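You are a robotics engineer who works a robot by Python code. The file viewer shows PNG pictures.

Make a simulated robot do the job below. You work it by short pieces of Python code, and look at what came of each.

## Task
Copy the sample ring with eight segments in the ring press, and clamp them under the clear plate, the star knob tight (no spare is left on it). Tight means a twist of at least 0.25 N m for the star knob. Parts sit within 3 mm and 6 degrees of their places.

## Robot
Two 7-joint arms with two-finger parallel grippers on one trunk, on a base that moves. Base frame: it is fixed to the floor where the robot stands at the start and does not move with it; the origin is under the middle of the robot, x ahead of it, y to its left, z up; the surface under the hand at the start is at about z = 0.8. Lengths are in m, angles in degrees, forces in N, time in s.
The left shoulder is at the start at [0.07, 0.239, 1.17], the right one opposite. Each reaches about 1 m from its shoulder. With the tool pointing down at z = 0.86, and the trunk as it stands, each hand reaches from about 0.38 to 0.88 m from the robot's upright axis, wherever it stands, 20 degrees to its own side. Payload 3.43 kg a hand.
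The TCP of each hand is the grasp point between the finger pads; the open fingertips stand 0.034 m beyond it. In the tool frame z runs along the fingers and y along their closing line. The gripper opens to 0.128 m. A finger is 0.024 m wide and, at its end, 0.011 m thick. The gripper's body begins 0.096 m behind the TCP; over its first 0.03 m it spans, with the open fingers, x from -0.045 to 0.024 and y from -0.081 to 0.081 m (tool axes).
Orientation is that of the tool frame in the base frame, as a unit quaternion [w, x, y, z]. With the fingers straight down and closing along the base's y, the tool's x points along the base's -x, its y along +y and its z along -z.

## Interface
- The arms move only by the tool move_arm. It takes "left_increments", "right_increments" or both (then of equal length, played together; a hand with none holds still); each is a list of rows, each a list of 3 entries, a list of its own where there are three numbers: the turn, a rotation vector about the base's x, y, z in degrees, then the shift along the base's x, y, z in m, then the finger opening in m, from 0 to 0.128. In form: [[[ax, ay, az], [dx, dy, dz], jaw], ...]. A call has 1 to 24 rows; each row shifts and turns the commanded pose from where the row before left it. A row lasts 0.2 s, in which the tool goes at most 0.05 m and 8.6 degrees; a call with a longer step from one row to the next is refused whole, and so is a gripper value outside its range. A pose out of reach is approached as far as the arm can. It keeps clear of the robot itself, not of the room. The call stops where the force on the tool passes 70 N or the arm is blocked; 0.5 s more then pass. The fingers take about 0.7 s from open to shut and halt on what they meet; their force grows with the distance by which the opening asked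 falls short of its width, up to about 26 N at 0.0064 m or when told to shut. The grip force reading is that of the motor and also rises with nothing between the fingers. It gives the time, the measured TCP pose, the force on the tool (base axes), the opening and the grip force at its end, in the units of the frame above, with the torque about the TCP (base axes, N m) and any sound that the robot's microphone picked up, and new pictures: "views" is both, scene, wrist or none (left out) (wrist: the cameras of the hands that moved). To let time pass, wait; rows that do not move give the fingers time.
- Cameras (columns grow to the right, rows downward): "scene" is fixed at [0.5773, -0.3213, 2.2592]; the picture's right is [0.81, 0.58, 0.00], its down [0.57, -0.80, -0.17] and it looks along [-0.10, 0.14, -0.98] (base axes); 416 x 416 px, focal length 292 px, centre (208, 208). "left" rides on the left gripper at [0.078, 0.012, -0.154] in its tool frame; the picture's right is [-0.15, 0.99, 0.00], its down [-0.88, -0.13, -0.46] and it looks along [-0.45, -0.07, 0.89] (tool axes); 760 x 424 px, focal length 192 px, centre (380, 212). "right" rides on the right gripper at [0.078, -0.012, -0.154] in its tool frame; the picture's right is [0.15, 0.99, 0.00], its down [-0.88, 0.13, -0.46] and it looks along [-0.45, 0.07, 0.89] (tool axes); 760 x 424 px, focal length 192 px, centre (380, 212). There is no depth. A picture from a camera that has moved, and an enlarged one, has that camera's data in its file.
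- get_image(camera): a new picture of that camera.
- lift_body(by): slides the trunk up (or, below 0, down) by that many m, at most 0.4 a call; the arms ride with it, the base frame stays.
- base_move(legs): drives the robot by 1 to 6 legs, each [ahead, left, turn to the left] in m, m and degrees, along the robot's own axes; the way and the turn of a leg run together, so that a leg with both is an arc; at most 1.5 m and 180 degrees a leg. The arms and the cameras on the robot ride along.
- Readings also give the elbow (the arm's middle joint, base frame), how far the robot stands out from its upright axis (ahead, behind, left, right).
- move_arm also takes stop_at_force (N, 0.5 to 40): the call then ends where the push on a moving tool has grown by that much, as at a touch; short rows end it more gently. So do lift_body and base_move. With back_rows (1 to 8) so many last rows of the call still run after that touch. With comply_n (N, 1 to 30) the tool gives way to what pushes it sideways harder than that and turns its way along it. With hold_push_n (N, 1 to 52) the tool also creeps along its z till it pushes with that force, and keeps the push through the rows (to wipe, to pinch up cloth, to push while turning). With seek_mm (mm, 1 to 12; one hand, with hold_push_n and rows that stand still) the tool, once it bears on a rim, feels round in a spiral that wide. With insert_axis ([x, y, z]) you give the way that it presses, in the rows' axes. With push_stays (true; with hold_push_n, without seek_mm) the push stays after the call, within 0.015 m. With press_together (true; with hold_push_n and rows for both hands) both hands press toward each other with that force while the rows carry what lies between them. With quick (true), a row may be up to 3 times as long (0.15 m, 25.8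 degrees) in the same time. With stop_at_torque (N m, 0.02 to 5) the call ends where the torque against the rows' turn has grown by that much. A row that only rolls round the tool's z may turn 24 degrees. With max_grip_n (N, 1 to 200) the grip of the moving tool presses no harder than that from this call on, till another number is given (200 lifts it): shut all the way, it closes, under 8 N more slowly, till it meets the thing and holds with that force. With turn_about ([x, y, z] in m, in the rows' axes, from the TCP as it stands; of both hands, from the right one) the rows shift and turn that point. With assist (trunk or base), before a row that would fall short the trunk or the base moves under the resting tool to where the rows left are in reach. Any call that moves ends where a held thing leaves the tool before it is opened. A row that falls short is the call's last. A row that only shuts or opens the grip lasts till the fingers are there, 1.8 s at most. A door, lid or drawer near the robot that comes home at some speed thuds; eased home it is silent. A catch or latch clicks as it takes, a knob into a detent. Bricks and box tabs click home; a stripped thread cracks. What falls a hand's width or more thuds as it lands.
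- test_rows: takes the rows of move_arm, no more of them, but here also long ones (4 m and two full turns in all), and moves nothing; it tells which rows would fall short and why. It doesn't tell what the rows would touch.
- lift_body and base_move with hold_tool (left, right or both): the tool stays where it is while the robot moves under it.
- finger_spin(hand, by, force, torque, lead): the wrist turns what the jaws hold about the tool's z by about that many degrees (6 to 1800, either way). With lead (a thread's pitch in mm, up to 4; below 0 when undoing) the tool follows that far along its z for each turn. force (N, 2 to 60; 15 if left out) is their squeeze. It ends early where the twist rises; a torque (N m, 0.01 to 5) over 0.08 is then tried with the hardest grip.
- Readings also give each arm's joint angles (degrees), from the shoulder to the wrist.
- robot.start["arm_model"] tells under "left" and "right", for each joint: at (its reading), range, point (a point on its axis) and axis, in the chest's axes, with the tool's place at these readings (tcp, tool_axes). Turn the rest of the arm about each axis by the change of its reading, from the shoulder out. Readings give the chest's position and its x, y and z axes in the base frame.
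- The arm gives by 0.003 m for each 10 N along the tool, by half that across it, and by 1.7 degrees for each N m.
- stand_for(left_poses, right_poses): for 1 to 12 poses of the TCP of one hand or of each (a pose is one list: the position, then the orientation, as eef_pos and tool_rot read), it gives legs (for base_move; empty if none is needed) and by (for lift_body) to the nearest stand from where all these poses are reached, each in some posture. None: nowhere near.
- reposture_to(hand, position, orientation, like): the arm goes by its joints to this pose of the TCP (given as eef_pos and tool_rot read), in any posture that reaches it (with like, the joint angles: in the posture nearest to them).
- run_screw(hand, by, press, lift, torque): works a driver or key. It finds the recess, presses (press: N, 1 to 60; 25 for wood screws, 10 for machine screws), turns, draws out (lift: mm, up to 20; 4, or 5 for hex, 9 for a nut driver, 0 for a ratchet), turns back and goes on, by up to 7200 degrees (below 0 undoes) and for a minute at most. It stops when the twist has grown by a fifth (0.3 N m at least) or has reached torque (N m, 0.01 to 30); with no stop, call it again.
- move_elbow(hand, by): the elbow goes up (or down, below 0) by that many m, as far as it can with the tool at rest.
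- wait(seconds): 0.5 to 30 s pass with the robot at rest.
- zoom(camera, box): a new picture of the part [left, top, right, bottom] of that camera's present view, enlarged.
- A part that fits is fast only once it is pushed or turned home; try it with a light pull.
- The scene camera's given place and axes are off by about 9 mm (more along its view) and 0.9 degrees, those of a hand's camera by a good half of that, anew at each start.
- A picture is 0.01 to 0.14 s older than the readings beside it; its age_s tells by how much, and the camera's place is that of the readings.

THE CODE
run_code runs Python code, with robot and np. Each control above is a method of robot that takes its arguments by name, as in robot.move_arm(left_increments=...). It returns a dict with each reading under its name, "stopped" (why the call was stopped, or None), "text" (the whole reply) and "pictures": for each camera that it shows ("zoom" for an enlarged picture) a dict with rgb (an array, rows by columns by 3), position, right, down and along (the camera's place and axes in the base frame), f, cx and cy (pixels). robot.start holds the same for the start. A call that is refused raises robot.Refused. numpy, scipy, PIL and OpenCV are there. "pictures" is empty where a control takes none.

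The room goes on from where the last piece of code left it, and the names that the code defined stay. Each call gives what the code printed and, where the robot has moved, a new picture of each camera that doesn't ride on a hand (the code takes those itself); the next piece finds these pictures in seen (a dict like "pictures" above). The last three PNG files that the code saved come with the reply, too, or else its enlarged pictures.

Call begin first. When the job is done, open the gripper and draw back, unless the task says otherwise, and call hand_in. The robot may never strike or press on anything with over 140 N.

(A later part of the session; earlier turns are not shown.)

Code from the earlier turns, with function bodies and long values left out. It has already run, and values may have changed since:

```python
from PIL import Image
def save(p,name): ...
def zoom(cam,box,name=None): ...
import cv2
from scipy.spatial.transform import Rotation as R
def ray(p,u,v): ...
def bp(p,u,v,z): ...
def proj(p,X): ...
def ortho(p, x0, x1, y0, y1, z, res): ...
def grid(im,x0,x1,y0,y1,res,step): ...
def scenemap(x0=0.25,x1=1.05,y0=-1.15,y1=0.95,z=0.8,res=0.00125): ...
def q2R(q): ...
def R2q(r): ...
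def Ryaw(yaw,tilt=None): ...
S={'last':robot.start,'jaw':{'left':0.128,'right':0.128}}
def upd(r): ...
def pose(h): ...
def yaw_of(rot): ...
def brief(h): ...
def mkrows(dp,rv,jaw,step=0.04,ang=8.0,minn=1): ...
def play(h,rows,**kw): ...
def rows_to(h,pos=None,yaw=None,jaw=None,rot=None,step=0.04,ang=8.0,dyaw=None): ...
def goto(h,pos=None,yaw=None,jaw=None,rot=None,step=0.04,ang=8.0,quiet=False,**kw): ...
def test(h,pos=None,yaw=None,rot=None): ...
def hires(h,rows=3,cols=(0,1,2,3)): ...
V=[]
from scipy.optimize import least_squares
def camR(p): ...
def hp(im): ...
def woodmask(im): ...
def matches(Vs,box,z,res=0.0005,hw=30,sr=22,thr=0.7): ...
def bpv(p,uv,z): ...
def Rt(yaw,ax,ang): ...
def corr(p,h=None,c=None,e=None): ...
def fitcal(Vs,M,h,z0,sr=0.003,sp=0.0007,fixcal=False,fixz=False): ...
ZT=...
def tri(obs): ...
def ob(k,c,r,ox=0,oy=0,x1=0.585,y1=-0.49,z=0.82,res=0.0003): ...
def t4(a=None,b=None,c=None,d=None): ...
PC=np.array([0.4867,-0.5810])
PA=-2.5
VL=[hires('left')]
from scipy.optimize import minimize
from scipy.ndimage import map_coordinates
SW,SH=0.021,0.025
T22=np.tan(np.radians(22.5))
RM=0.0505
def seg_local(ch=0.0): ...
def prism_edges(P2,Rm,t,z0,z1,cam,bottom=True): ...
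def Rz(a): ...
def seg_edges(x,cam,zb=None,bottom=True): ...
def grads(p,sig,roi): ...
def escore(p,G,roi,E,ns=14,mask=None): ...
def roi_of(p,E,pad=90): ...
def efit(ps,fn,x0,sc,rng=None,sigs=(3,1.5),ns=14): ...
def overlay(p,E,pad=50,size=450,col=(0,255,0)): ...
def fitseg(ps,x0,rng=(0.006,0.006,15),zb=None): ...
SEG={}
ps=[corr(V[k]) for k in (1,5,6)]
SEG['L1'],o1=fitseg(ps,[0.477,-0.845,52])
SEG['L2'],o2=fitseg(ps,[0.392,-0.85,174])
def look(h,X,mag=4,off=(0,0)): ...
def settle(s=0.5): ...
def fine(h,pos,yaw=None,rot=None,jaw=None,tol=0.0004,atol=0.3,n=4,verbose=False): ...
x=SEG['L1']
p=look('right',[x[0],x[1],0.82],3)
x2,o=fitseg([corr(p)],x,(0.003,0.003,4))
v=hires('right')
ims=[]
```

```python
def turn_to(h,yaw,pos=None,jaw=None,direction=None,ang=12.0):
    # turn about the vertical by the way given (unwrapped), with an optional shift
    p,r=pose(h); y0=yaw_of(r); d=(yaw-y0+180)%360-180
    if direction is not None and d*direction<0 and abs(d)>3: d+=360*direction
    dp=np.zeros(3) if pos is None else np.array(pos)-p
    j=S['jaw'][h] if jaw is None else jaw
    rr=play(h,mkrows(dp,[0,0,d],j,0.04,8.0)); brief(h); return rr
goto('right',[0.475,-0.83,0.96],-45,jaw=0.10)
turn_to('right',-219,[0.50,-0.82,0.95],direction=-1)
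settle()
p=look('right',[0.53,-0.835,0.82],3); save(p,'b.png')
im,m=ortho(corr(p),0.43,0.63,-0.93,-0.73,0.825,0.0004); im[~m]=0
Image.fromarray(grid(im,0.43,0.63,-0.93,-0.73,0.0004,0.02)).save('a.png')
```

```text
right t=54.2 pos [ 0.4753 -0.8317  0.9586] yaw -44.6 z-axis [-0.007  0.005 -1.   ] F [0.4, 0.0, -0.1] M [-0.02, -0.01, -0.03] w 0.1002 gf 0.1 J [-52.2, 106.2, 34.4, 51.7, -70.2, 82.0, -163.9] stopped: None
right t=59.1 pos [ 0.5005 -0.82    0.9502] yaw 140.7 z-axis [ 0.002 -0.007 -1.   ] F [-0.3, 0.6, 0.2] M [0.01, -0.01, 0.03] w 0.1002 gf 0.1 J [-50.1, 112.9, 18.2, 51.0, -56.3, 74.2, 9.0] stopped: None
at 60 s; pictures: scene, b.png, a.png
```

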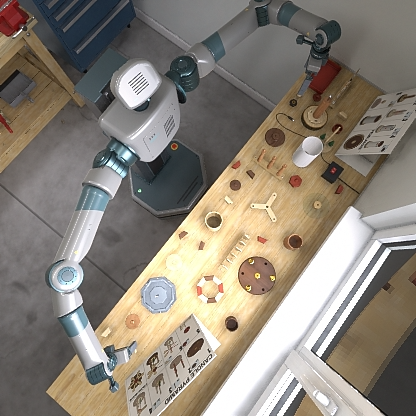

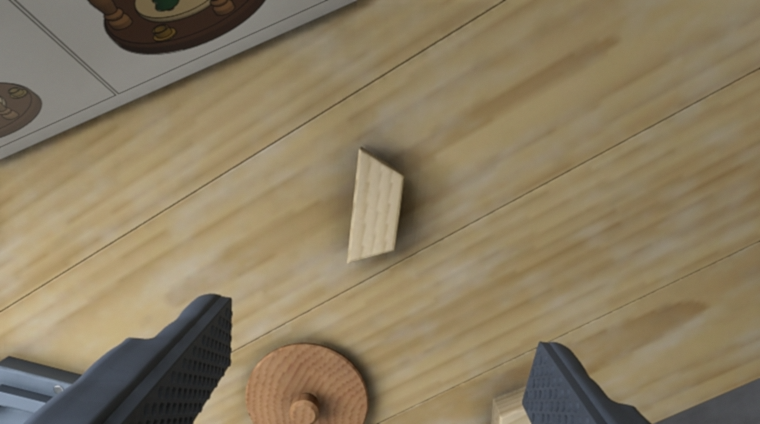

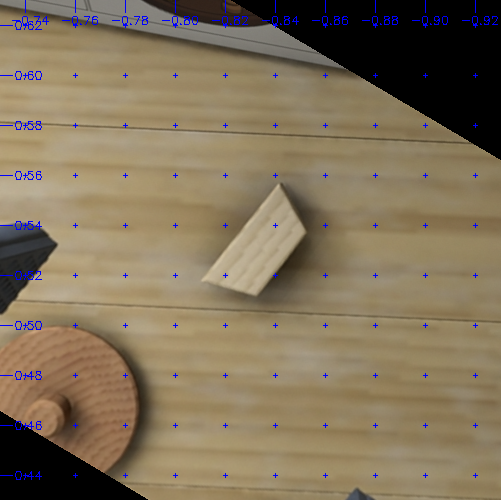

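```python
x,o=fitseg([corr(p)],[0.531,-0.834,51],(0.004,0.004,6)); SEG['L1']=x
test('right',[x[0],x[1],0.847],x[2]+90)
goto('right',[x[0],x[1],0.885],x[2]+90,jaw=0.05,step=0.02)
fine('right',[x[0],x[1],0.885],x[2]+90,verbose=True); brief('right')
p=look('right',[x[0],x[1],0.82],4); save(p,'b.png')
x2,o=fitseg([corr(p)],x,(0.003,0.003,4)); Image.fromarray(o[0]).save('a.png')
```

```text
seg [ 0.5308 -0.8339 51.1274] score 1.592
right hand would fall short: row 1 (row 1: joint 1 at its end (1 is at the shoulder); short by 0.037 m and 0.0 degrees; another posture of the arm reaches the last pose; with assist the robot looks for a place from which the rows are in reach)
right t=61.0 pos [ 0.5238 -0.8322  0.8969] yaw 141.0 z-axis [ 0.002 -0.001 -1.   ] F [0.7, -0.1, -0.3] M [0.03, -0.01, 0.02] w 0.0496 gf 0.0 J [-66.2, 122.8, 3.7, 38.1, -25.2, 67.6, -4.7] stopped: None
 err [  6.98  -1.67 -11.9 ] [0.04 0.11 0.13]
 err [  4.78  -1.77 -10.7 ] [0.15 0.07 0.13]
 err [ 6.68 -2.67 -9.9 ] [0.15 0.07 0.13]
 err [ 5.08 -2.37 -7.9 ] [0.15 0.07 0.13]
 err [ 5.58 -2.47 -9.  ] [0.48 0.32 0.17]
right t=63.5 pos [ 0.5252 -0.8314  0.894 ] yaw 141.0 z-axis [ 0.006 -0.008 -1.   ] F [0.4, 0.4, -0.4] M [0.01, 0.01, -0.01] w 0.0496 gf 0.1 J [-65.6, 123.6, 0.5, 39.5, -22.5, 65.8, -5.2] stopped: None
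seg [ 0.5322 -0.8363 51.5844] score 1.307
at 63 s; pictures: scene, b.png, a.png
```

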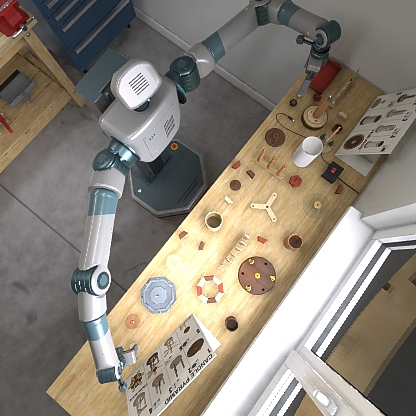

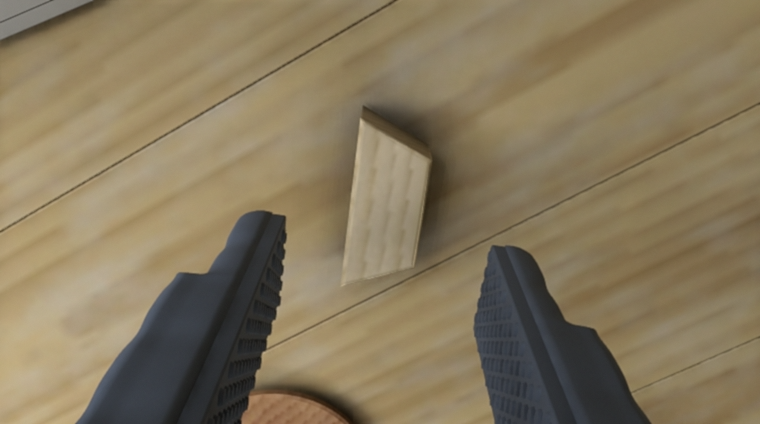

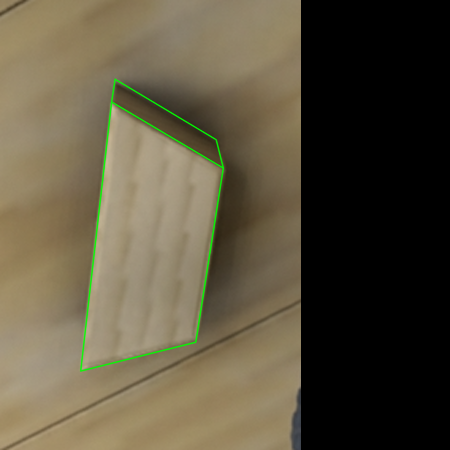

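```python
goto('right',[0.52,-0.83,0.93],141)
r=upd(robot.lift_body(by=-0.12,hold_tool='both')); print(r['text'])
test('right',[x[0],x[1],0.847],x[2]+90)
```

```text
right t=64.8 pos [ 0.5202 -0.8289  0.9288] yaw 140.8 z-axis [-0.002  0.001 -1.   ] F [-0.9, -1.1, -0.3] M [0.0, 0.0, 0.0] w 0.0496 gf 0.1 J [-59.3, 123.8, -2.4, 41.4, -24.5, 68.4, -4.3] stopped: None
time: 68.2
left_eef_pos: [0.4707, 0.5799, 1.0928]
left_tool_rot: [0.001, -0.173, 0.985, 0.001]
left_ft_force: [-0.1, 0.3, 0.2]
left_moment: [-0.03, -0.03, 0.02]
left_grip_width: 0.1277
left_grip_force: 0.1
left_joint angles: [147.0, 72.0, -119.1, 89.6, -73.5, 115.5, -143.2]
left_elbow: [0.171, 0.6371, 1.1768]
right_eef_pos: [0.5199, -0.8288, 0.9295]
right_tool_rot: [0.0, 0.942, -0.335, 0.0]
right_ft_force: [-0.1, -0.9, -0.4]
right_moment: [-0.04, -0.04, 0.03]
right_grip_width: 0.0496
right_grip_force: 0.0
right_joint angles: [-49.4, 127.0, -6.5, 35.8, -25.7, 80.8, -5.1]
right_elbow: [0.2836, -0.5811, 1.1922]
trunk travel left (down, up): [-0.53, 0.41]
robot x, y, heading: [-0.0012, -0.0001, 0.0]
stands out: [0.61, 0.299, 0.709, 0.895]
chest position: [0.0022, -0.0004, 1.05]
chest axes: [[1.0, 0.0, -0.0031], [0.0, 1.0, 0.0003], [0.0031, -0.0003, 1.0]]
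every row is in reach
at 68 s; pictures: scene
```

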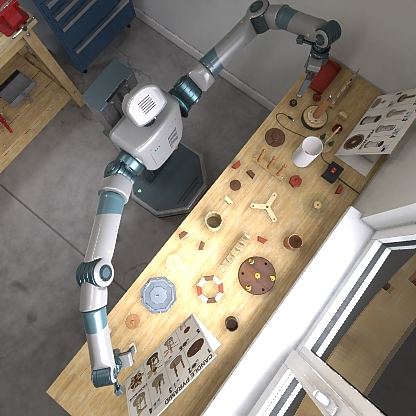

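```python
goto('right',[x2[0],x2[1],0.875],x2[2]+90,step=0.02)
fine('right',[x2[0],x2[1],0.875],x2[2]+90,verbose=True); brief('right')
p=look('right',[x[0],x[1],0.82],4)
x3,o=fitseg([corr(p)],x2,(0.003,0.003,4))
if np.linalg.norm(x3[:2]-x2[:2])<0.005:
    goto('right',[x3[0],x3[1],0.847],x3[2]+90,step=0.01,stop_at_force=8)
    fine('right',[x3[0],x3[1],0.847],x3[2]+90,verbose=True,n=2); brief('right')
p=look('right',[x[0],x[1],0.82],4); save(p,'b.png')
x4,o2=fitseg([corr(p)],x3,(0.002,0.002,3))
Image.fromarray(np.hstack(o+o2)).save('a.png')
```

```text
right t=69.3 pos [ 0.5317 -0.8354  0.8744] yaw 141.9 z-axis [ 0.002  0.006 -1.   ] F [-0.3, -0.8, -0.2] M [-0.02, -0.07, -0.03] w 0.0496 gf 0.1 J [-59.9, 125.9, -1.6, 30.7, -22.4, 78.9, -8.0] stopped: None
 err [ 0.47 -0.88  0.6 ] [-0.32  0.11 -0.35]
 err [0.67 0.72 0.9 ] [ 0.11 -0.04  0.01]
 err [ 0.87 -0.88  0.  ] [ 0.11 -0.04  0.01]
 err [-1.53  0.32 -0.4 ] [ 0.11 -0.04  0.01]
 err [ 0.27  2.02 -1.7 ] [-0.4   0.26  0.01]
right t=72.3 pos [ 0.5319 -0.8383  0.8767] yaw 141.6 z-axis [ 0.005  0.007 -1.   ] F [-0.1, -1.2, -0.1] M [0.01, -0.01, -0.02] w 0.0496 gf 0.1 J [-59.9, 125.9, -1.6, 30.5, -22.4, 78.8, -7.7] stopped: None
seg [ 0.5305 -0.835  51.6912] score 1.170
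right t=74.2 pos [ 0.5306 -0.8339  0.8471] yaw 141.6 z-axis [-0.006  0.    -1.   ] F [-0.4, 0.5, 0.8] M [-0.04, -0.01, 0.0] w 0.0496 gf 0.1 J [-61.2, 125.6, -1.5, 33.6, -22.4, 75.1, -6.8] stopped: None
 err [-0.05 -1.11 -0.1 ] [-0.   -0.36  0.12]
 err [-0.85 -0.61  0.3 ] [0.04 0.47 0.12]
 err [0.65 1.49 1.8 ] [ 0.36 -0.   -0.39]
right t=75.8 pos [ 0.5299 -0.8365  0.8452] yaw 142.1 z-axis [-0.    -0.006 -1.   ] F [0.3, 0.9, -0.2] M [0.0, 0.0, -0.01] w 0.0496 gf 0.1 J [-60.5, 125.4, -1.9, 34.5, -22.9, 74.2, -7.1] stopped: None
seg [ 0.531  -0.8345 52.0448] score 1.198
at 76 s; pictures: scene, b.png, a.png
```

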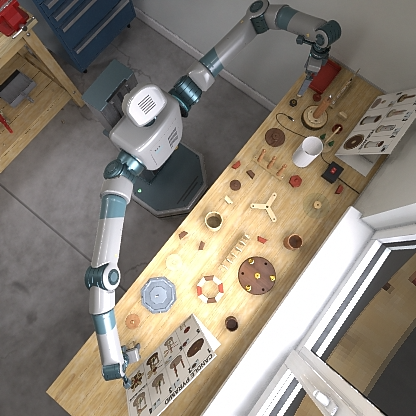

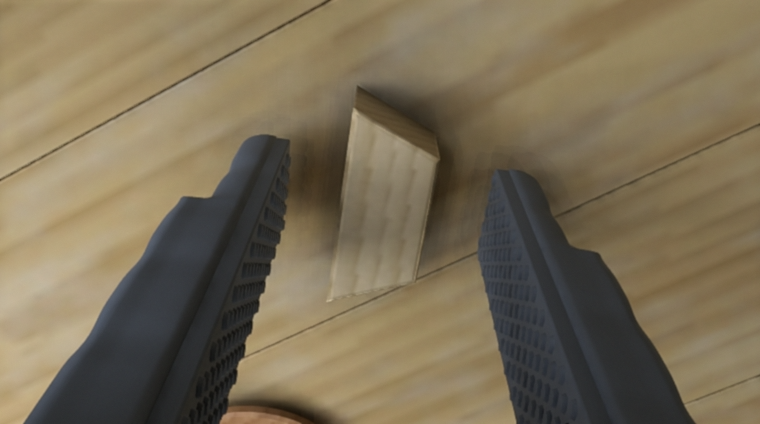

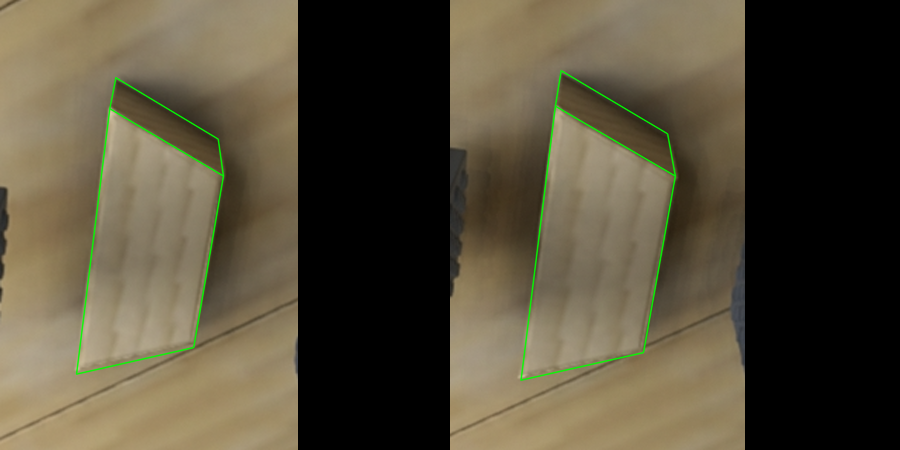

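```python
Z3=[0,0,0]
def jaw(h,w,n=1,**kw):
    r=play(h,[[Z3,Z3,float(w)]]*n,**kw); return r
def rel(h,d,rv=(0,0,0),step=0.02,hold=0,j=None,quiet=True,**kw):
    j=S['jaw'][h] if j is None else j
    r=play(h,mkrows(np.array(d,float),np.array(rv,float),j,step,7)+[[Z3,Z3,float(j)]]*hold,**kw)
    if not quiet: brief(h)
    return r
jaw('right',0.03); jaw('right',0.0); brief('right')
pg=look('right',[x[0],x[1],0.82],4); save(pg,'a.png')
rel('right',[0,0,0.02],step=0.01); rel('right',[-0.01,0.01,0.08],quiet=False)
settle()
tp,tr=pose('right')
ph=look('right',tp+tr.apply([0,0,0.03]),4); save(ph,'b.png')
```

```text
right t=77.1 pos [ 0.5303 -0.8362  0.8448] yaw 142.1 z-axis [-0.002 -0.006 -1.   ] F [1.1, 0.8, 0.7] M [0.0, 0.04, 0.0] w 0.0204 gf 26.1 J [-60.9, 125.4, -1.7, 34.2, -22.8, 74.5, -7.2] stopped: None
right t=79.7 pos [ 0.5201 -0.8265  0.9452] yaw 142.1 z-axis [-0.008  0.001 -1.   ] F [1.1, -1.1, -0.2] M [-0.01, -0.02, 0.01] w 0.0204 gf 26.2 J [-48.3, 127.6, -6.7, 35.2, -26.3, 82.7, -6.0] stopped: None
at 80 s; pictures: scene, a.png, b.png
```

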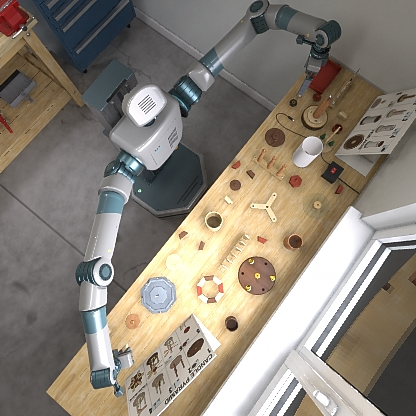

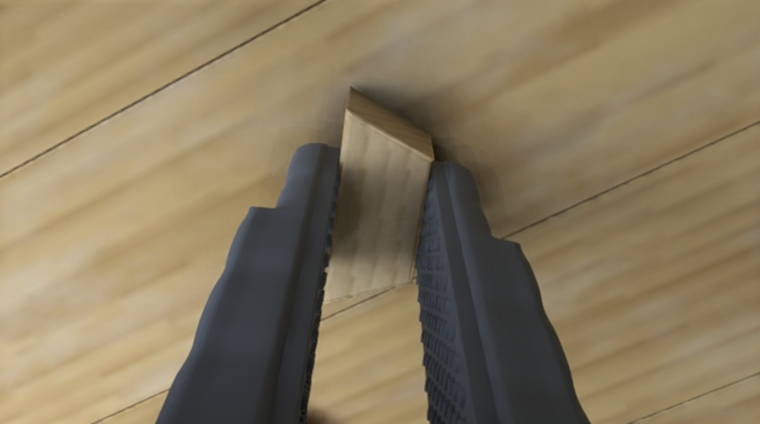

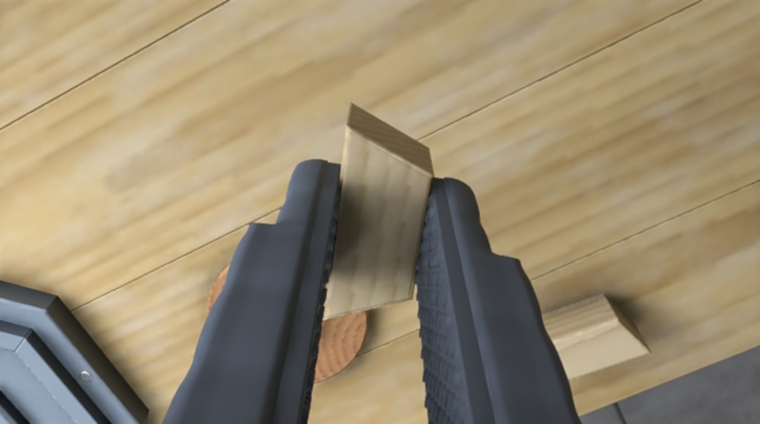

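```python
def mkref(Vs,box,res=0.0005):
    st=[];ms=[]
    for v in Vs:
        im,m=ortho(corr(v),*box,ZT,res)
        c=corr(v); xs=np.arange(box[1],box[0],-res); ys=np.arange(box[3],box[2],-res)
        d=np.hypot(xs[:,None]-c['position'][0],ys[None]-c['position'][1])
        m=m&(cv2.blur(woodmask(im).astype(np.float32),(5,5))>0.5)&(d<0.42)
        m=cv2.erode(m.astype(np.uint8),np.ones((13,13),np.uint8))>0
        h_=hp(im); h_[~m]=np.nan; st.append(h_)
    st=np.array(st); n=np.isfinite(st).sum(0)
    import warnings
    with warnings.catch_warnings():
        warnings.simplefilter('ignore'); ref=np.nan_to_num(np.nanmedian(st,0))
    return dict(img=ref.astype(np.float32),ok=n>=2,box=box,res=res)
REF=mkref(V,(0.36,0.78,-0.98,-0.15))
def refblank(ref,X,rad):
    x0,x1,y0,y1=ref['box']; m=ref['ok'].astype(np.uint8)
    cv2.circle(m,(int((y1-X[1])/ref['res']),int((x1-X[0])/ref['res'])),int(rad/ref['res']),0,-1); ref['ok']=m>0
for X,rad in [((0.472,-0.75),0.042),((0.455,-0.412),0.046),((0.476,-0.846),0.035),((0.394,-0.85),0.035),((0.67,-0.415),0.075),((0.515,-0.272),0.035),((0.41,-0.28),0.035),((0.49,-0.14),0.07)]: refblank(REF,X,rad)
def register(p,ref=None,hw=24,verbose=True):
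    ref=ref or REF; x0,x1,y0,y1=ref['box']; res=ref['res']; p['err']=np.zeros(6)
    okr=cv2.erode(ref['ok'].astype(np.uint8),np.ones((2*hw+1,2*hw+1),np.uint8))>0
    for it,sr in enumerate((12,4)):
        c=corr(p); im,m=ortho(c,x0,x1,y0,y1,ZT,res)
        m=m&(cv2.blur(woodmask(im).astype(np.float32),(5,5))>0.5)
        ok=(cv2.erode(m.astype(np.uint8),np.ones((2*hw+13,2*hw+13),np.uint8))>0)&okr
        h_=hp(im); H,W=h_.shape; uv=[];XX=[];Wt=[]
        for r in range(hw+sr,H-hw-sr,20):
            for cc in range(hw+sr,W-hw-sr,20):
                if not ok[r,cc]: continue
                s=cv2.matchTemplate(ref['img'][r-hw-sr:r+hw+sr+1,cc-hw-sr:cc+hw+sr+1],h_[r-hw:r+hw+1,cc-hw:cc+hw+1],cv2.TM_CCOEFF_NORMED)
                a,b=np.unravel_index(s.argmax(),s.shape)
                if s[a,b]<0.7 or min(a,b)<1 or max(a,b)>2*sr-1: continue
                g=np.array([s[a+1,b]-s[a-1,b],s[a,b+1]-s[a,b-1]])/2
                xy=(s[a+1,b+1]+s[a-1,b-1]-s[a+1,b-1]-s[a-1,b+1])/4
                Hh=-np.array([[s[a-1,b]-2*s[a,b]+s[a+1,b],xy],[xy,s[a,b-1]-2*s[a,b]+s[a,b+1]]])
                if np.linalg.eigvalsh(Hh)[0]<=1e-4: continue
                d=np.linalg.solve(Hh,g)
                if np.abs(d).max()>1.5: continue
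                uv.append(proj(c,[x1-r*res,y1-cc*res,ZT])); XX.append([x1-(r+a+d[0]-sr)*res,y1-(cc+b+d[1]-sr)*res])
        uv=np.array(uv);XX=np.array(XX)
        if len(uv)<15: print('register: few matches',len(uv)); return p
        def rs(e):
            d=(bpv(corr(p,e=e),uv,ZT)[:,:2]-XX)*1000; rs.d=d
            d=d/np.array([0.1,0.3]); d=np.sign(d)*np.sqrt(np.log1p(d*d))/2
            return np.r_[d.ravel(),e[:3]/0.004,e[3:]/0.001]
        s=least_squares(rs,p['err'],x_scale=0.001); p['err']=s.x; rs(s.x)
    sd=np.sqrt(np.diag(np.linalg.inv(s.jac.T@s.jac)))
    if verbose: print('reg n',len(uv),'rot',np.degrees(s.x[:3]).round(2),'pos',(s.x[3:]*1000).round(2),'med',np.median(np.abs(rs.d),0).round(2),'sd',(sd[3:]*1000).round(2))
    return p
def truepose(p):
    e=p.get('err',np.zeros(6)); return p['tcp']+e[3:], R.from_rotvec(e[:3])*p['trot']
def look2(h,u0=190,v0=60,nx=2,ny=2,mag=4):
    w,hh=760/mag,424/mag; big=np.zeros((424*ny,760*nx,3),np.uint8)
    for j in range(ny):
        for i in range(nx):
            q=zoom(h,[u0+w*i,v0+hh*j,u0+w*(i+1),v0+hh*(j+1)]); big[424*j:424*(j+1),760*i:760*(i+1)]=q['rgb']
            if i==0 and j==0: p=dict(q)
    tp,tr=pose(h); p.update(rgb=big,hand=h,tcp=tp,trot=tr,jaw=S['last'][h+'_grip_width'])
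    for k in ('position','right','down','along'): p[k]=np.array(p[k])
    return p
def octo(ap,z,ang=None,c=None):
    ang=PA if ang is None else ang; c=PC if c is None else c
    a=np.radians(ang+22.5+45*np.arange(8)); r=ap/np.cos(np.radians(22.5))
    P=np.c_[c[0]+r*np.cos(a),c[1]+r*np.sin(a),np.full(8,z)]
    return [(P[i],P[(i+1)%8]) for i in range(8)]
def circle(c,r,z,n=16):
    a=np.linspace(0,2*np.pi,n+1); P=np.c_[c[0]+r*np.cos(a),c[1]+r*np.sin(a),np.full(n+1,z)]
    return [(P[i],P[i+1]) for i in range(n)]
def press_edges():
    E=octo(0.0627,0.8215)+octo(0.0718,0.8222)+octo(0.0382,0.822)+circle(PC,0.003,0.8805,8)
    for k in range(8):
        a=np.radians(PA+45*k); E+=circle(PC+0.077*np.array([np.cos(a),np.sin(a)]),0.0025,0.8152,8)
    return E
def slot(k,r=RM+0.0007):
    a=PA+45*k; return np.r_[PC+r*np.array([np.cos(np.radians(a)),np.sin(np.radians(a))]),a]
def hand_edges(y,p,cam,sgn):
    # y: tx,ty,tz(bottom) in tool frame, yaw, pitch about tool y
    tp,tr=truepose(p); Rl=np.array([[0,sgn,0],[sgn,0,0],[0,0,-1.]])
    Rm=tr.as_matrix()@R.from_euler('zy',[y[3],y[4]],degrees=True).as_matrix()@Rl
    return Rm,tp+tr.apply(y[:3])
def fithand(p,sgn,tz,y0=None):
    c=corr(p)
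    def fn(y,cam):
        Rm,t=hand_edges([y[0],y[1],tz,y[2],0],p,cam,sgn); return prism_edges(seg_local(0.01),Rm,t,0,SH-0.0003,cam)
    y,s=efit([c],fn,[0,0,0] if y0 is None else y0,[0.001,0.0005,1],(0.003,0.0008,1))
    print('in hand',(y[:2]*1000).round(2),y[2].round(2),'score %.2f'%s)
    return np.array([y[0],y[1],tz,y[2],0]),overlay(c,fn(y,c['position']))
register(pg); print(truepose(pg)[0])
TZ=truepose(pg)[0][2]-ZT
yh,o1=fithand(pg,-1,TZ); yh2,o2=fithand(ph,-1,TZ)
Image.fromarray(np.hstack([o1,o2])).save('a.png')
Image.fromarray((np.clip(REF['img']*1200+128,0,255)*(0.5+0.5*REF['ok'])).astype(np.uint8)).save('b.png')
```

```text
reg n 36 rot [-0.02 -0.    0.1 ] pos [-0.34 -0.8  -0.  ] med [0.03 0.11] sd [0.12 0.24 0.25]
[ 0.52995598 -0.83699946  0.84479705]
in hand [-0.44 -2.56] -0.6 score 1.11
in hand [-1.08 -0.09] -0.56 score 1.27
at 80 s; pictures: a.png, b.png
```

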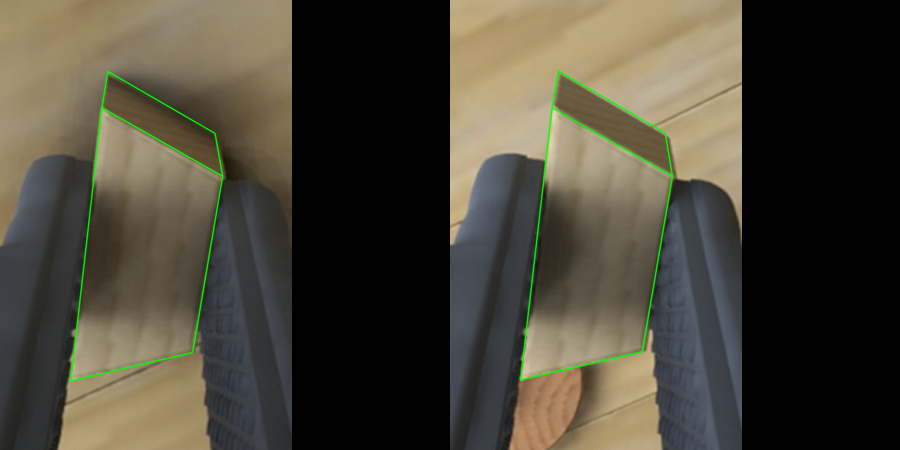

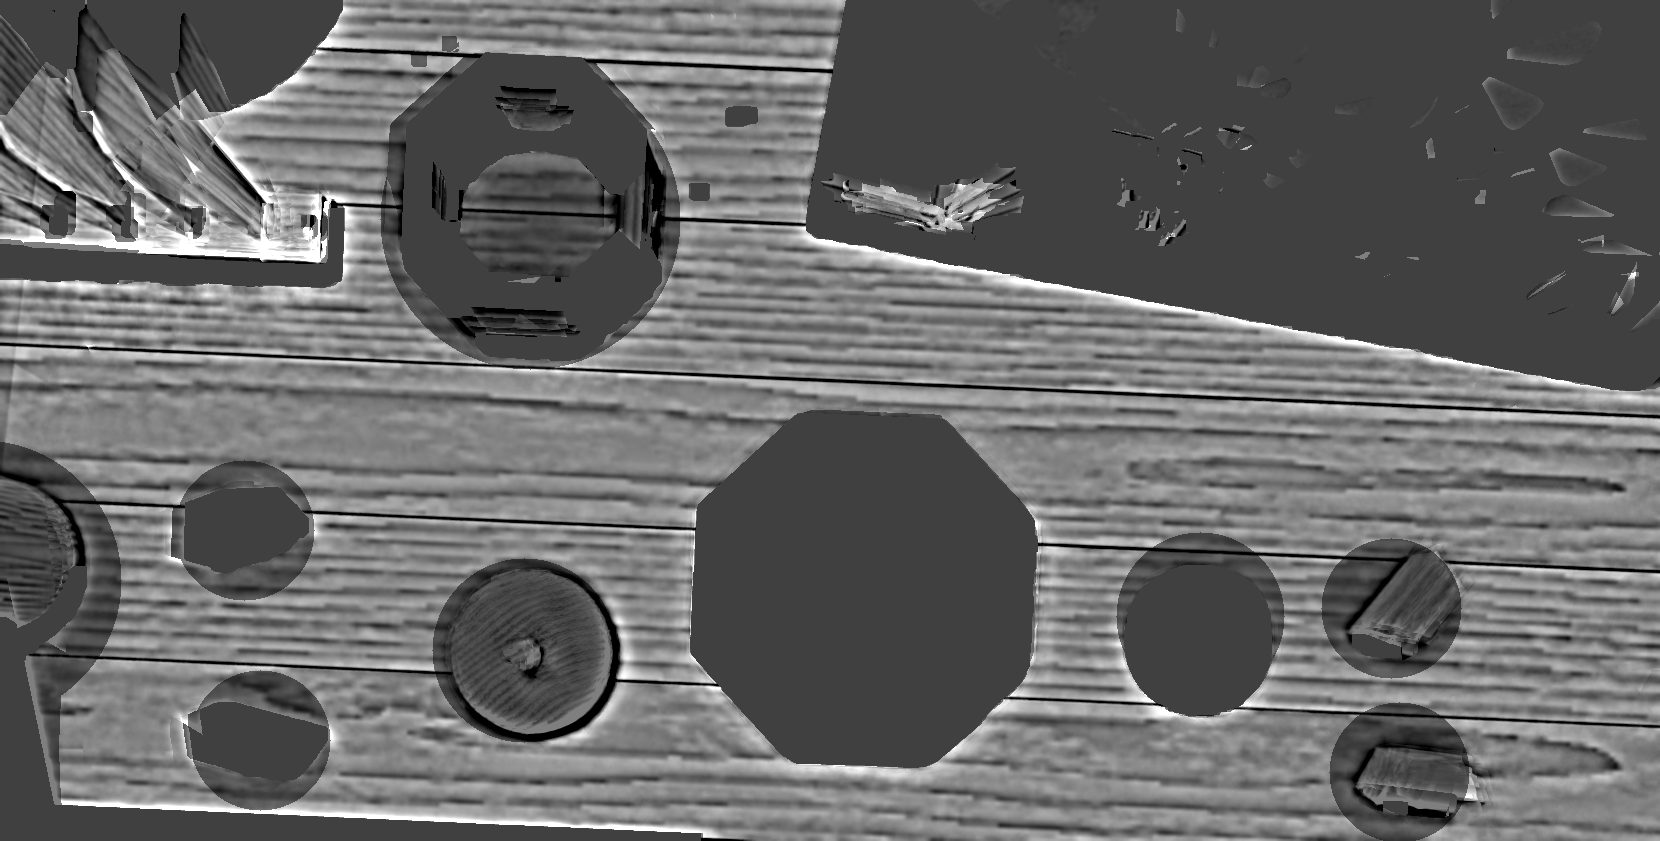

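```python
for v in V+[pg,ph]+VL:
    Mt=v['trot'].as_matrix().T
    print((Mt@(v['position']-v['tcp'])*1000).round(1), R.from_matrix(Mt@camR(v)).as_rotvec(degrees=True).round(2))
```

```text
[  76.5   -9.3 -154.5] [-22.31 -19.29  79.88]
[  78.9  -11.3 -153. ] [-22.32 -19.37  79.93]
[  74.2  -11.4 -154.3] [-22.3  -19.18  79.94]
[  77.8  -11.3 -154.7] [-22.39 -19.3   79.89]
[  78.9  -12.7 -153. ] [-22.31 -19.37  79.83]
[  79.2  -11.1 -153.5] [-22.32 -19.24  80.06]
[  77.1  -11.8 -153. ] [-22.38 -19.21  79.87]
[  78.5  -11.3 -152.3] [-22.57 -19.35  79.88]
[  78.8  -10.8 -154.4] [-22.38 -19.46  80.03]
[  76.2   -9.7 -153.8] [-22.21 -19.21  79.93]
[  76.3  -10.1 -153.8] [-22.24 -19.2   79.96]
[  76.3  -12.3 -153. ] [-22.38 -19.23  79.85]
[  78.   -10.1 -152.8] [-22.36 -19.18  79.88]
[  77.1  -13.8 -154.5] [-22.36 -19.27  80.03]
[  77.3  -11.2 -154.6] [-22.47 -19.41  79.92]
[  77.1   12.1 -154.5] [-20.01 -23.28  96.4 ]
[  77.9   12.8 -153.8] [-19.97 -23.28  96.38]
at 80 s; pictures: none, as the robot has not moved
```

```python
MOUNT={'right':(np.array([0.078,-0.0115,-0.154]),R.from_rotvec([-22.35,-19.28,79.92],degrees=True)),
       'left':(np.array([0.078,0.0118,-0.154]),R.from_rotvec([-19.99,-23.28,96.39],degrees=True))}
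def truepose(p):
    t,r=MOUNT[p['hand']]; q=corr(p,c=np.zeros(6))
    tr=R.from_matrix(camR(q))*r.inv(); return q['position']-tr.apply(t),tr
register(pg); print(truepose(pg)[0]); TZ=truepose(pg)[0][2]-ZT
yh,o1=fithand(pg,-1,TZ); yh2,o2=fithand(ph,-1,TZ)
# slot 2 (+y side): tool -y outward -> yaw = 87.5+90
s=slot(2); print(s)
goto('right',[0.50,-0.66,0.97],141)
turn_to('right',s[2]+90,[s[0],s[1],0.97])
goto('right',[s[0],s[1],0.814+TZ+0.018],s[2]+90,step=0.02)
settle()
p=look2('right'); register(p)
yh,o1=fithand(p,-1,TZ)
def segworld(p,yh,sgn):
    Rm,t=hand_edges(yh,p,None,sgn); return Rm,t
Rm,t=segworld(p,yh,-1); print('seg bottom',t.round(4),'ang',np.degrees(np.arctan2(Rm[1,0],Rm[0,0])).round(2),'up',Rm[:,2].round(4),'err mm',((t[:2]-s[:2])*1000).round(2))
c=corr(p)
Image.fromarray(overlay(c,press_edges()+prism_edges(seg_local(),Rm,t,0,SH,c['position']),size=1000)).save('a.png')
```

```text
reg n 36 rot [-0.02 -0.    0.1 ] pos [-0.34 -0.8  -0.  ] med [0.03 0.11] sd [0.12 0.24 0.25]
[ 0.53069407 -0.83457824  0.84530097]
in hand [ 0.46 -0.24] -0.71 score 1.12
in hand [ 0.21 -0.45] -0.59 score 1.27
[ 0.48893331 -0.52984873 87.5       ]
right t=82.6 pos [ 0.5009 -0.6598  0.9697] yaw 140.7 z-axis [ 0.001 -0.004 -1.   ] F [0.2, -0.9, -0.7] M [-0.03, -0.01, 0.05] w 0.0204 gf 25.7 J [-19.6, 135.2, -14.8, 82.8, -37.6, 65.8, 22.3] stopped: None
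right t=84.2 pos [ 0.4874 -0.5295  0.9702] yaw 177.8 z-axis [ 0. -0. -1.] F [0.1, 0.7, -0.5] M [0.0, 0.03, -0.01] w 0.0204 gf 25.8 J [-13.5, 134.4, -3.9, 103.2, -48.6, 64.6, 9.8] stopped: None
right t=85.8 pos [ 0.4909 -0.5287  0.8759] yaw 177.7 z-axis [ 0. -0. -1.] F [0.4, -0.8, -0.1] M [-0.04, 0.0, 0.0] w 0.0204 gf 26.3 J [-22.2, 131.8, -5.0, 107.0, -54.8, 53.2, 14.1] stopped: None
reg n 271 rot [-0.11 -0.04 -0.03] pos [-0.78 -0.94 -0.11] med [0.02 0.07] sd [0.05 0.06 0.05]
in hand [-0.14 -1.15] 1.93 score 1.36
seg bottom [ 0.4907 -0.5283  0.8319] ang 85.63 up [1.4e-03 5.0e-04 1.0e+00] err mm [1.79 1.55]
at 86 s; pictures: scene, a.png
```

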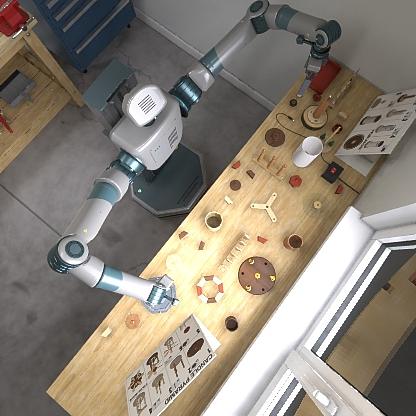

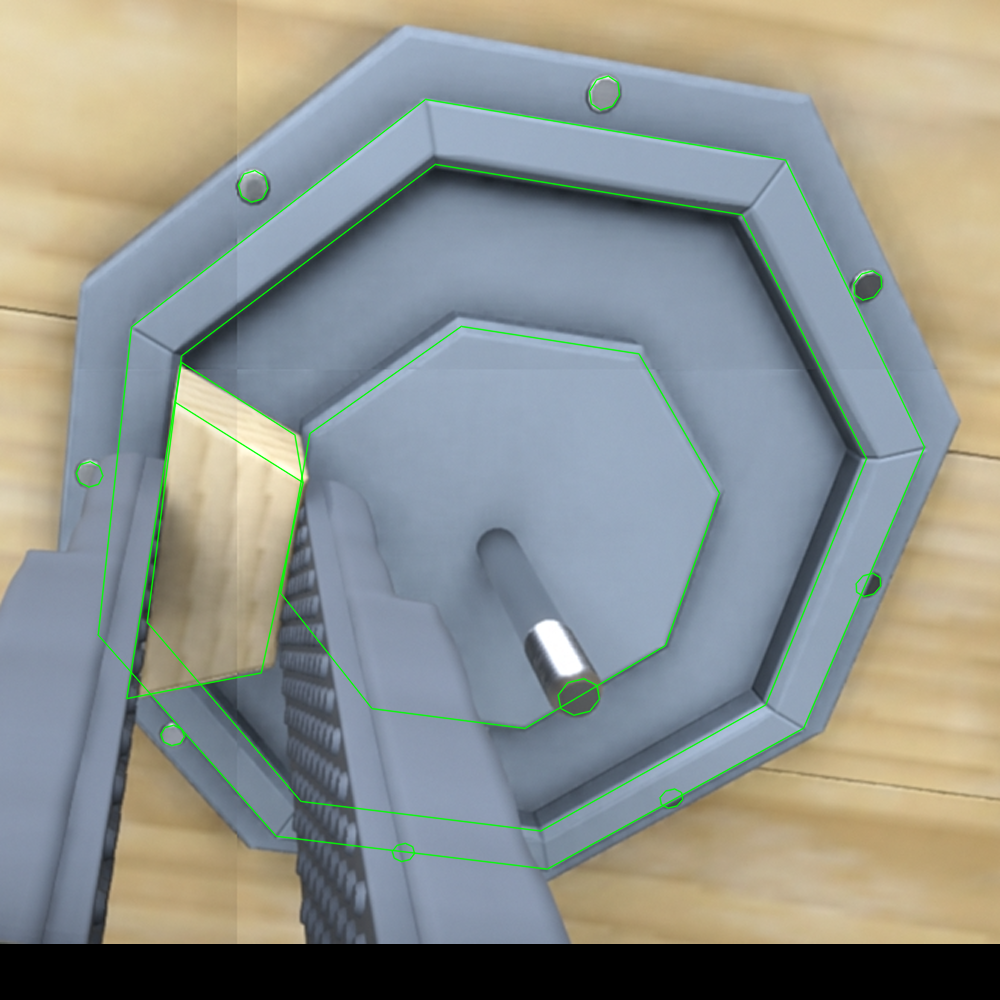

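```python
YH={'right':-0.00025,'left':0.0}
def fithand(p,sgn,tz):
    c=corr(p); yy=YH[p['hand']]
    def fn(y,cam,allE=False):
        Rm,t=hand_edges([y[0],yy,tz,0,0],p,cam,sgn); E=prism_edges(seg_local(0.01),Rm,t,0,SH-0.0003,cam)
        if allE: return E
        return [e for e in E if 0.018<abs((e[1]-e[0])@Rm[:,0])]
    y,s=efit([c],fn,[0.],[0.001],(0.005,))
    print('in hand tx %.2f score %.2f'%(y[0]*1000,s))
    return np.array([y[0],yy,tz,0,0]),overlay(c,fn(y,c['position'],True))
def measure(h,yh,sgn,s,p=None):
    if p is None: settle(); p=look2(h); register(p,verbose=True)
    Rm,t=segworld(p,yh,sgn); ang=np.degrees(np.arctan2(Rm[1,0],Rm[0,0]))
    e=s[:2]-t[:2]; rv=(R.from_euler('z',s[2],degrees=True)*R.from_matrix(Rm).inv()).as_rotvec(degrees=True)
    print('  bottom z %.4f'%t[2],'to go mm',(e*1000).round(2),'deg',rv.round(2))
    return p,e,rv,t
def align(h,yh,sgn,s,z,p=None,n=4,tol=0.00025):
    for i in range(n):
        p,e,rv,t=measure(h,yh,sgn,s,p)
        if np.abs(e).max()<tol and np.abs(rv).max()<0.35 and abs(t[2]-z)<0.001: break
        if i==n-1: break
        tp,tr=truepose(p); d=np.r_[e,z-t[2]]
        d=d-(R.from_rotvec(rv,degrees=True).apply(t-tp)-(t-tp))
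        rel(h,d,rv,step=0.005); p=None
    return p,e,t
yh,o1=fithand(p,-1,TZ)
p,e,t=align('right',yh,-1,s,0.8255,p)
c=corr(p); Rm,t=segworld(p,yh,-1)
Image.fromarray(overlay(c,press_edges()+prism_edges(seg_local(),Rm,t,0,SH,c['position']),size=1000)).save('a.png')
```

```text
in hand tx 0.19 score 1.03
  bottom z 0.8319 to go mm [-2.09 -0.64] deg [ 0.03 -0.08 -0.06]
reg n 246 rot [-0.03 -0.06  0.09] pos [ 0.11 -0.36  0.37] med [0.02 0.06] sd [0.05 0.06 0.05]
  bottom z 0.8257 to go mm [0.36 0.81] deg [-0.24  0.29  0.44]
reg n 237 rot [-0.01 -0.02  0.01] pos [ 0.41  1.13 -0.26] med [0.02 0.07] sd [0.04 0.06 0.05]
  bottom z 0.8251 to go mm [ 0.49 -0.61] deg [ 0.08 -0.2  -0.07]
reg n 237 rot [ 0.03 -0.09 -0.02] pos [-0.21  1.15  0.82] med [0.02 0.06] sd [0.05 0.06 0.05]
  bottom z 0.8255 to go mm [ 0.37 -0.03] deg [ 0.07 -0.2  -0.07]
at 90 s; pictures: scene, a.png
```

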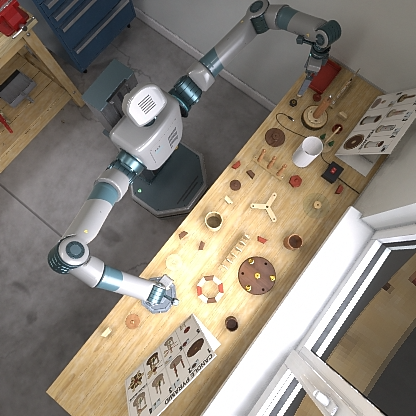

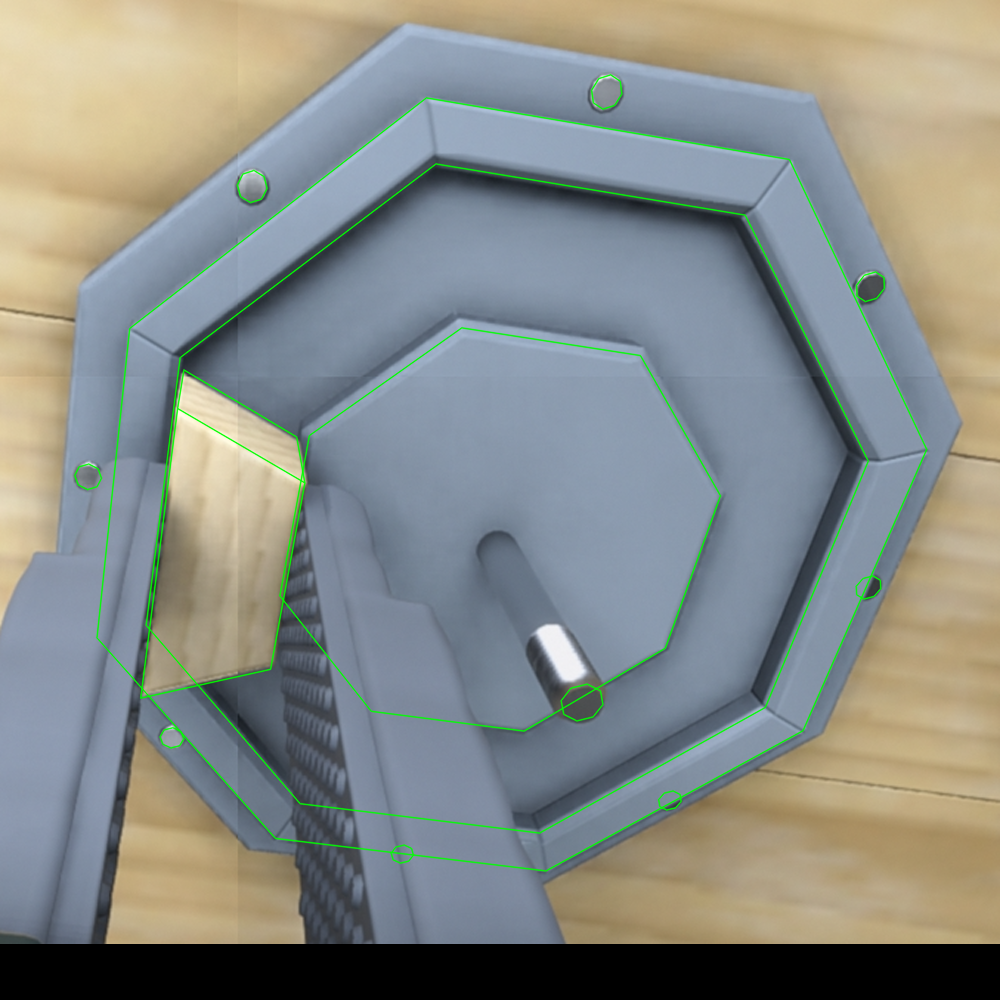

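```python
r=rel('right',[e[0],e[1],-0.006],step=0.002,stop_at_force=4,quiet=False)
if not r['stopped']:
    r=rel('right',[0,0,-0.009],step=0.0012,stop_at_force=4,quiet=False)
print(r['text'][:200])
p,e,rv,t=measure('right',yh,-1,s); print(S['last']['right_mean force'])
yh2,o=fithand(p,-1,TZ)
c=corr(p); Rm,t=segworld(p,yh,-1)
Image.fromarray(overlay(c,press_edges()+prism_edges(seg_local(),Rm,t,0,SH,c['position']),size=1000)).save('a.png')
```

```text
right t=90.9 pos [ 0.4891 -0.5309  0.8655] yaw 177.6 z-axis [-0.002 -0.002 -1.   ] F [-0.2, 0.8, -0.3] M [-0.03, -0.01, 0.01] w 0.0204 gf 26.0 J [-23.2, 131.5, -5.3, 107.4, -55.7, 51.9, 14.6] stopped: None
STOPPED stopped in row 8 (right hand): the force on the tool changed by as much as was asked; the commanded pose now lies on the row's line, as far along as the tool got
right t=93.3 pos [ 0.4892 -0.5299  0.8582] yaw 177.6 z-axis [ 0.004 -0.002 -1.   ] F [-0.5, 0.2, 2.0] M [0.04, -0.02, 0.02] w 0.0204 gf 25.8 J [-23.8, 131.3, -5.4, 107.8, -56.4, 50.7, 15.1] stopped: stopped in row 8 (right hand): the force on the tool changed by as much as was asked; the commanded pose now lies on the row's line, as far along as the tool got
time: 93.3
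left_eef_pos: [0.4693, 0.5808, 1.0918]
left_tool_rot: [0.001, -0.173, 0.985, 0.0]
left_ft_force: [0.3, 0.2, -0.5]
left_moment: [-0.02, 0.01, -0.02]
left_grip_width: 0.1277
left_grip_force: 
reg n 178 rot [-0.04 -0.03 -0.02] pos [ 0.   -0.34  0.69] med [0.03 0.07] sd [0.05 0.07 0.06]
  bottom z 0.8142 to go mm [-0.6   0.26] deg [ 0.12  0.23 -0.06]
[0.03, 0.27, 2.17]
in hand tx 0.22 score 1.17
at 94 s; pictures: scene, a.png
```

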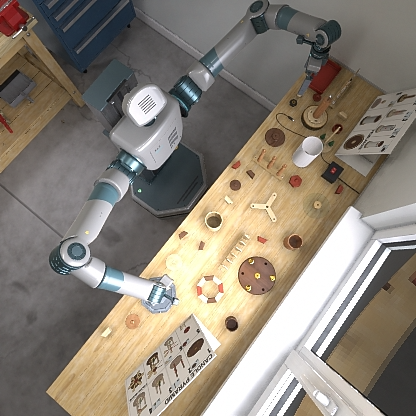

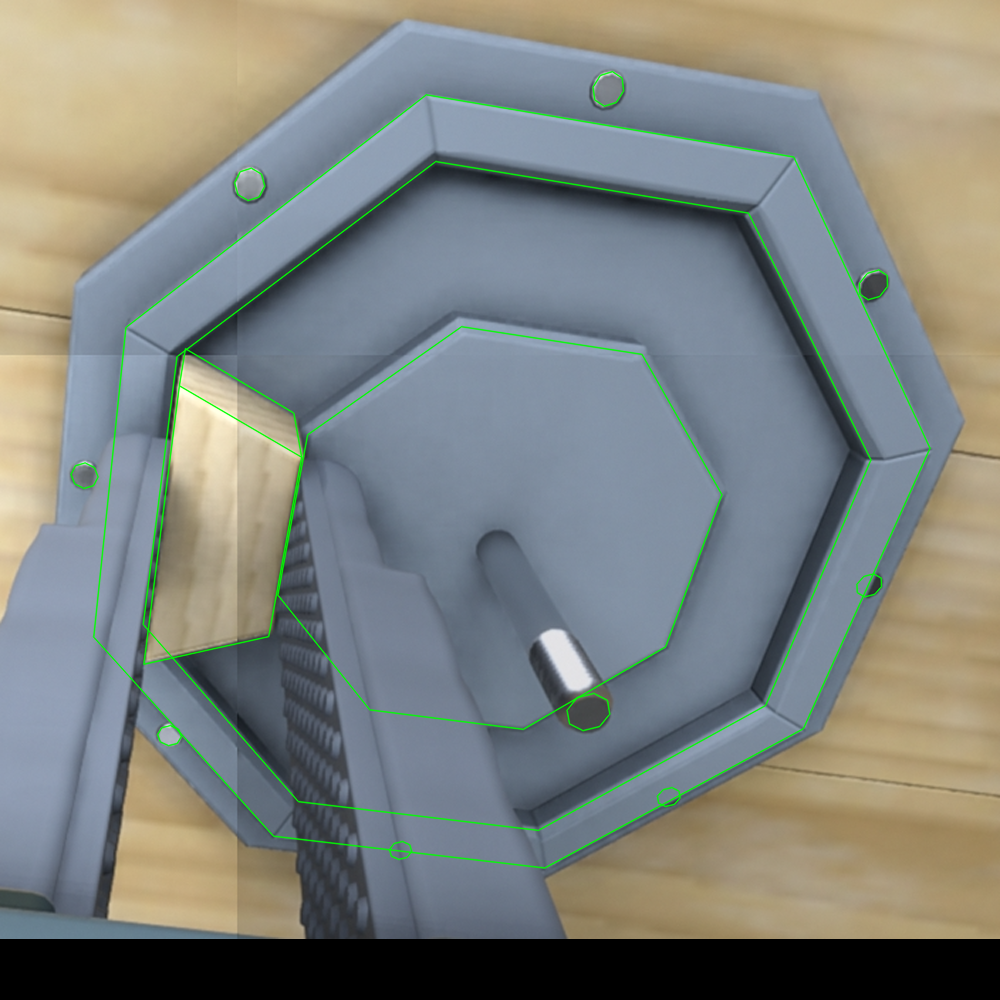

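```python
rel('right',[e[0]*0.8,e[1]*0.8,0.0008])
p,e,rv,t=measure('right',yh,-1,s); print(S['last']['right_mean force'])
def release(h,w=0.031,up=0.035):
    jaw(h,w); rel(h,[0,0,up],step=0.008)
def inspect(h,ks,name='a.png'):
    settle(); p=look2(h); register(p); c=corr(p); E=press_edges(); out={}
    for k in ks:
        s=slot(k,RM)
        x,sc=efit([c],lambda y,cam:seg_edges(y,cam,0.8142,False),slot(k),[0.001,0.001,2],(0.001,0.001,1.5))
        d=Rz(-s[2])[:2,:2]@(x[:2]-s[:2]); print('slot',k,'radial %.2f tang %.2f ang %.2f score %.2f'%(d[0]*1000,d[1]*1000,x[2]-s[2],sc)); out[k]=x
        E+=seg_edges(x,c['position'],0.8142,False)
    Image.fromarray(overlay(c,E,size=1000)).save(name); return p,out
if np.abs(e).max()<0.0005 and t[2]<0.8155:
    release('right')
    goto('right',[PC[0],PC[1],0.935],jaw=0.031); jaw('right',0.128)
    p,out=inspect('right',[2])
```

```text
reg n 182 rot [-0.04 -0.03 -0.02] pos [-0.03 -0.33  0.64] med [0.02 0.06] sd [0.05 0.07 0.06]
  bottom z 0.8144 to go mm [-0.03 -0.16] deg [ 0.15  0.16 -0.05]
[-0.02, -0.51, -0.32]
right t=97.9 pos [ 0.4852 -0.5796  0.9335] yaw 177.5 z-axis [-0.    -0.002 -1.   ] F [-1.2, -0.3, -0.1] M [-0.02, 0.02, 0.02] w 0.0306 gf 0.0 J [-14.8, 129.7, -7.1, 99.7, -52.2, 63.4, 5.7] stopped: None
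reg n 311 rot [-0.04 -0.03  0.06] pos [-0.44 -0.61  0.48] med [0.02 0.08] sd [0.08 0.08 0.04]
slot 2 radial 0.82 tang -0.53 ang 0.56 score 1.57
at 99 s; pictures: scene, a.png
```

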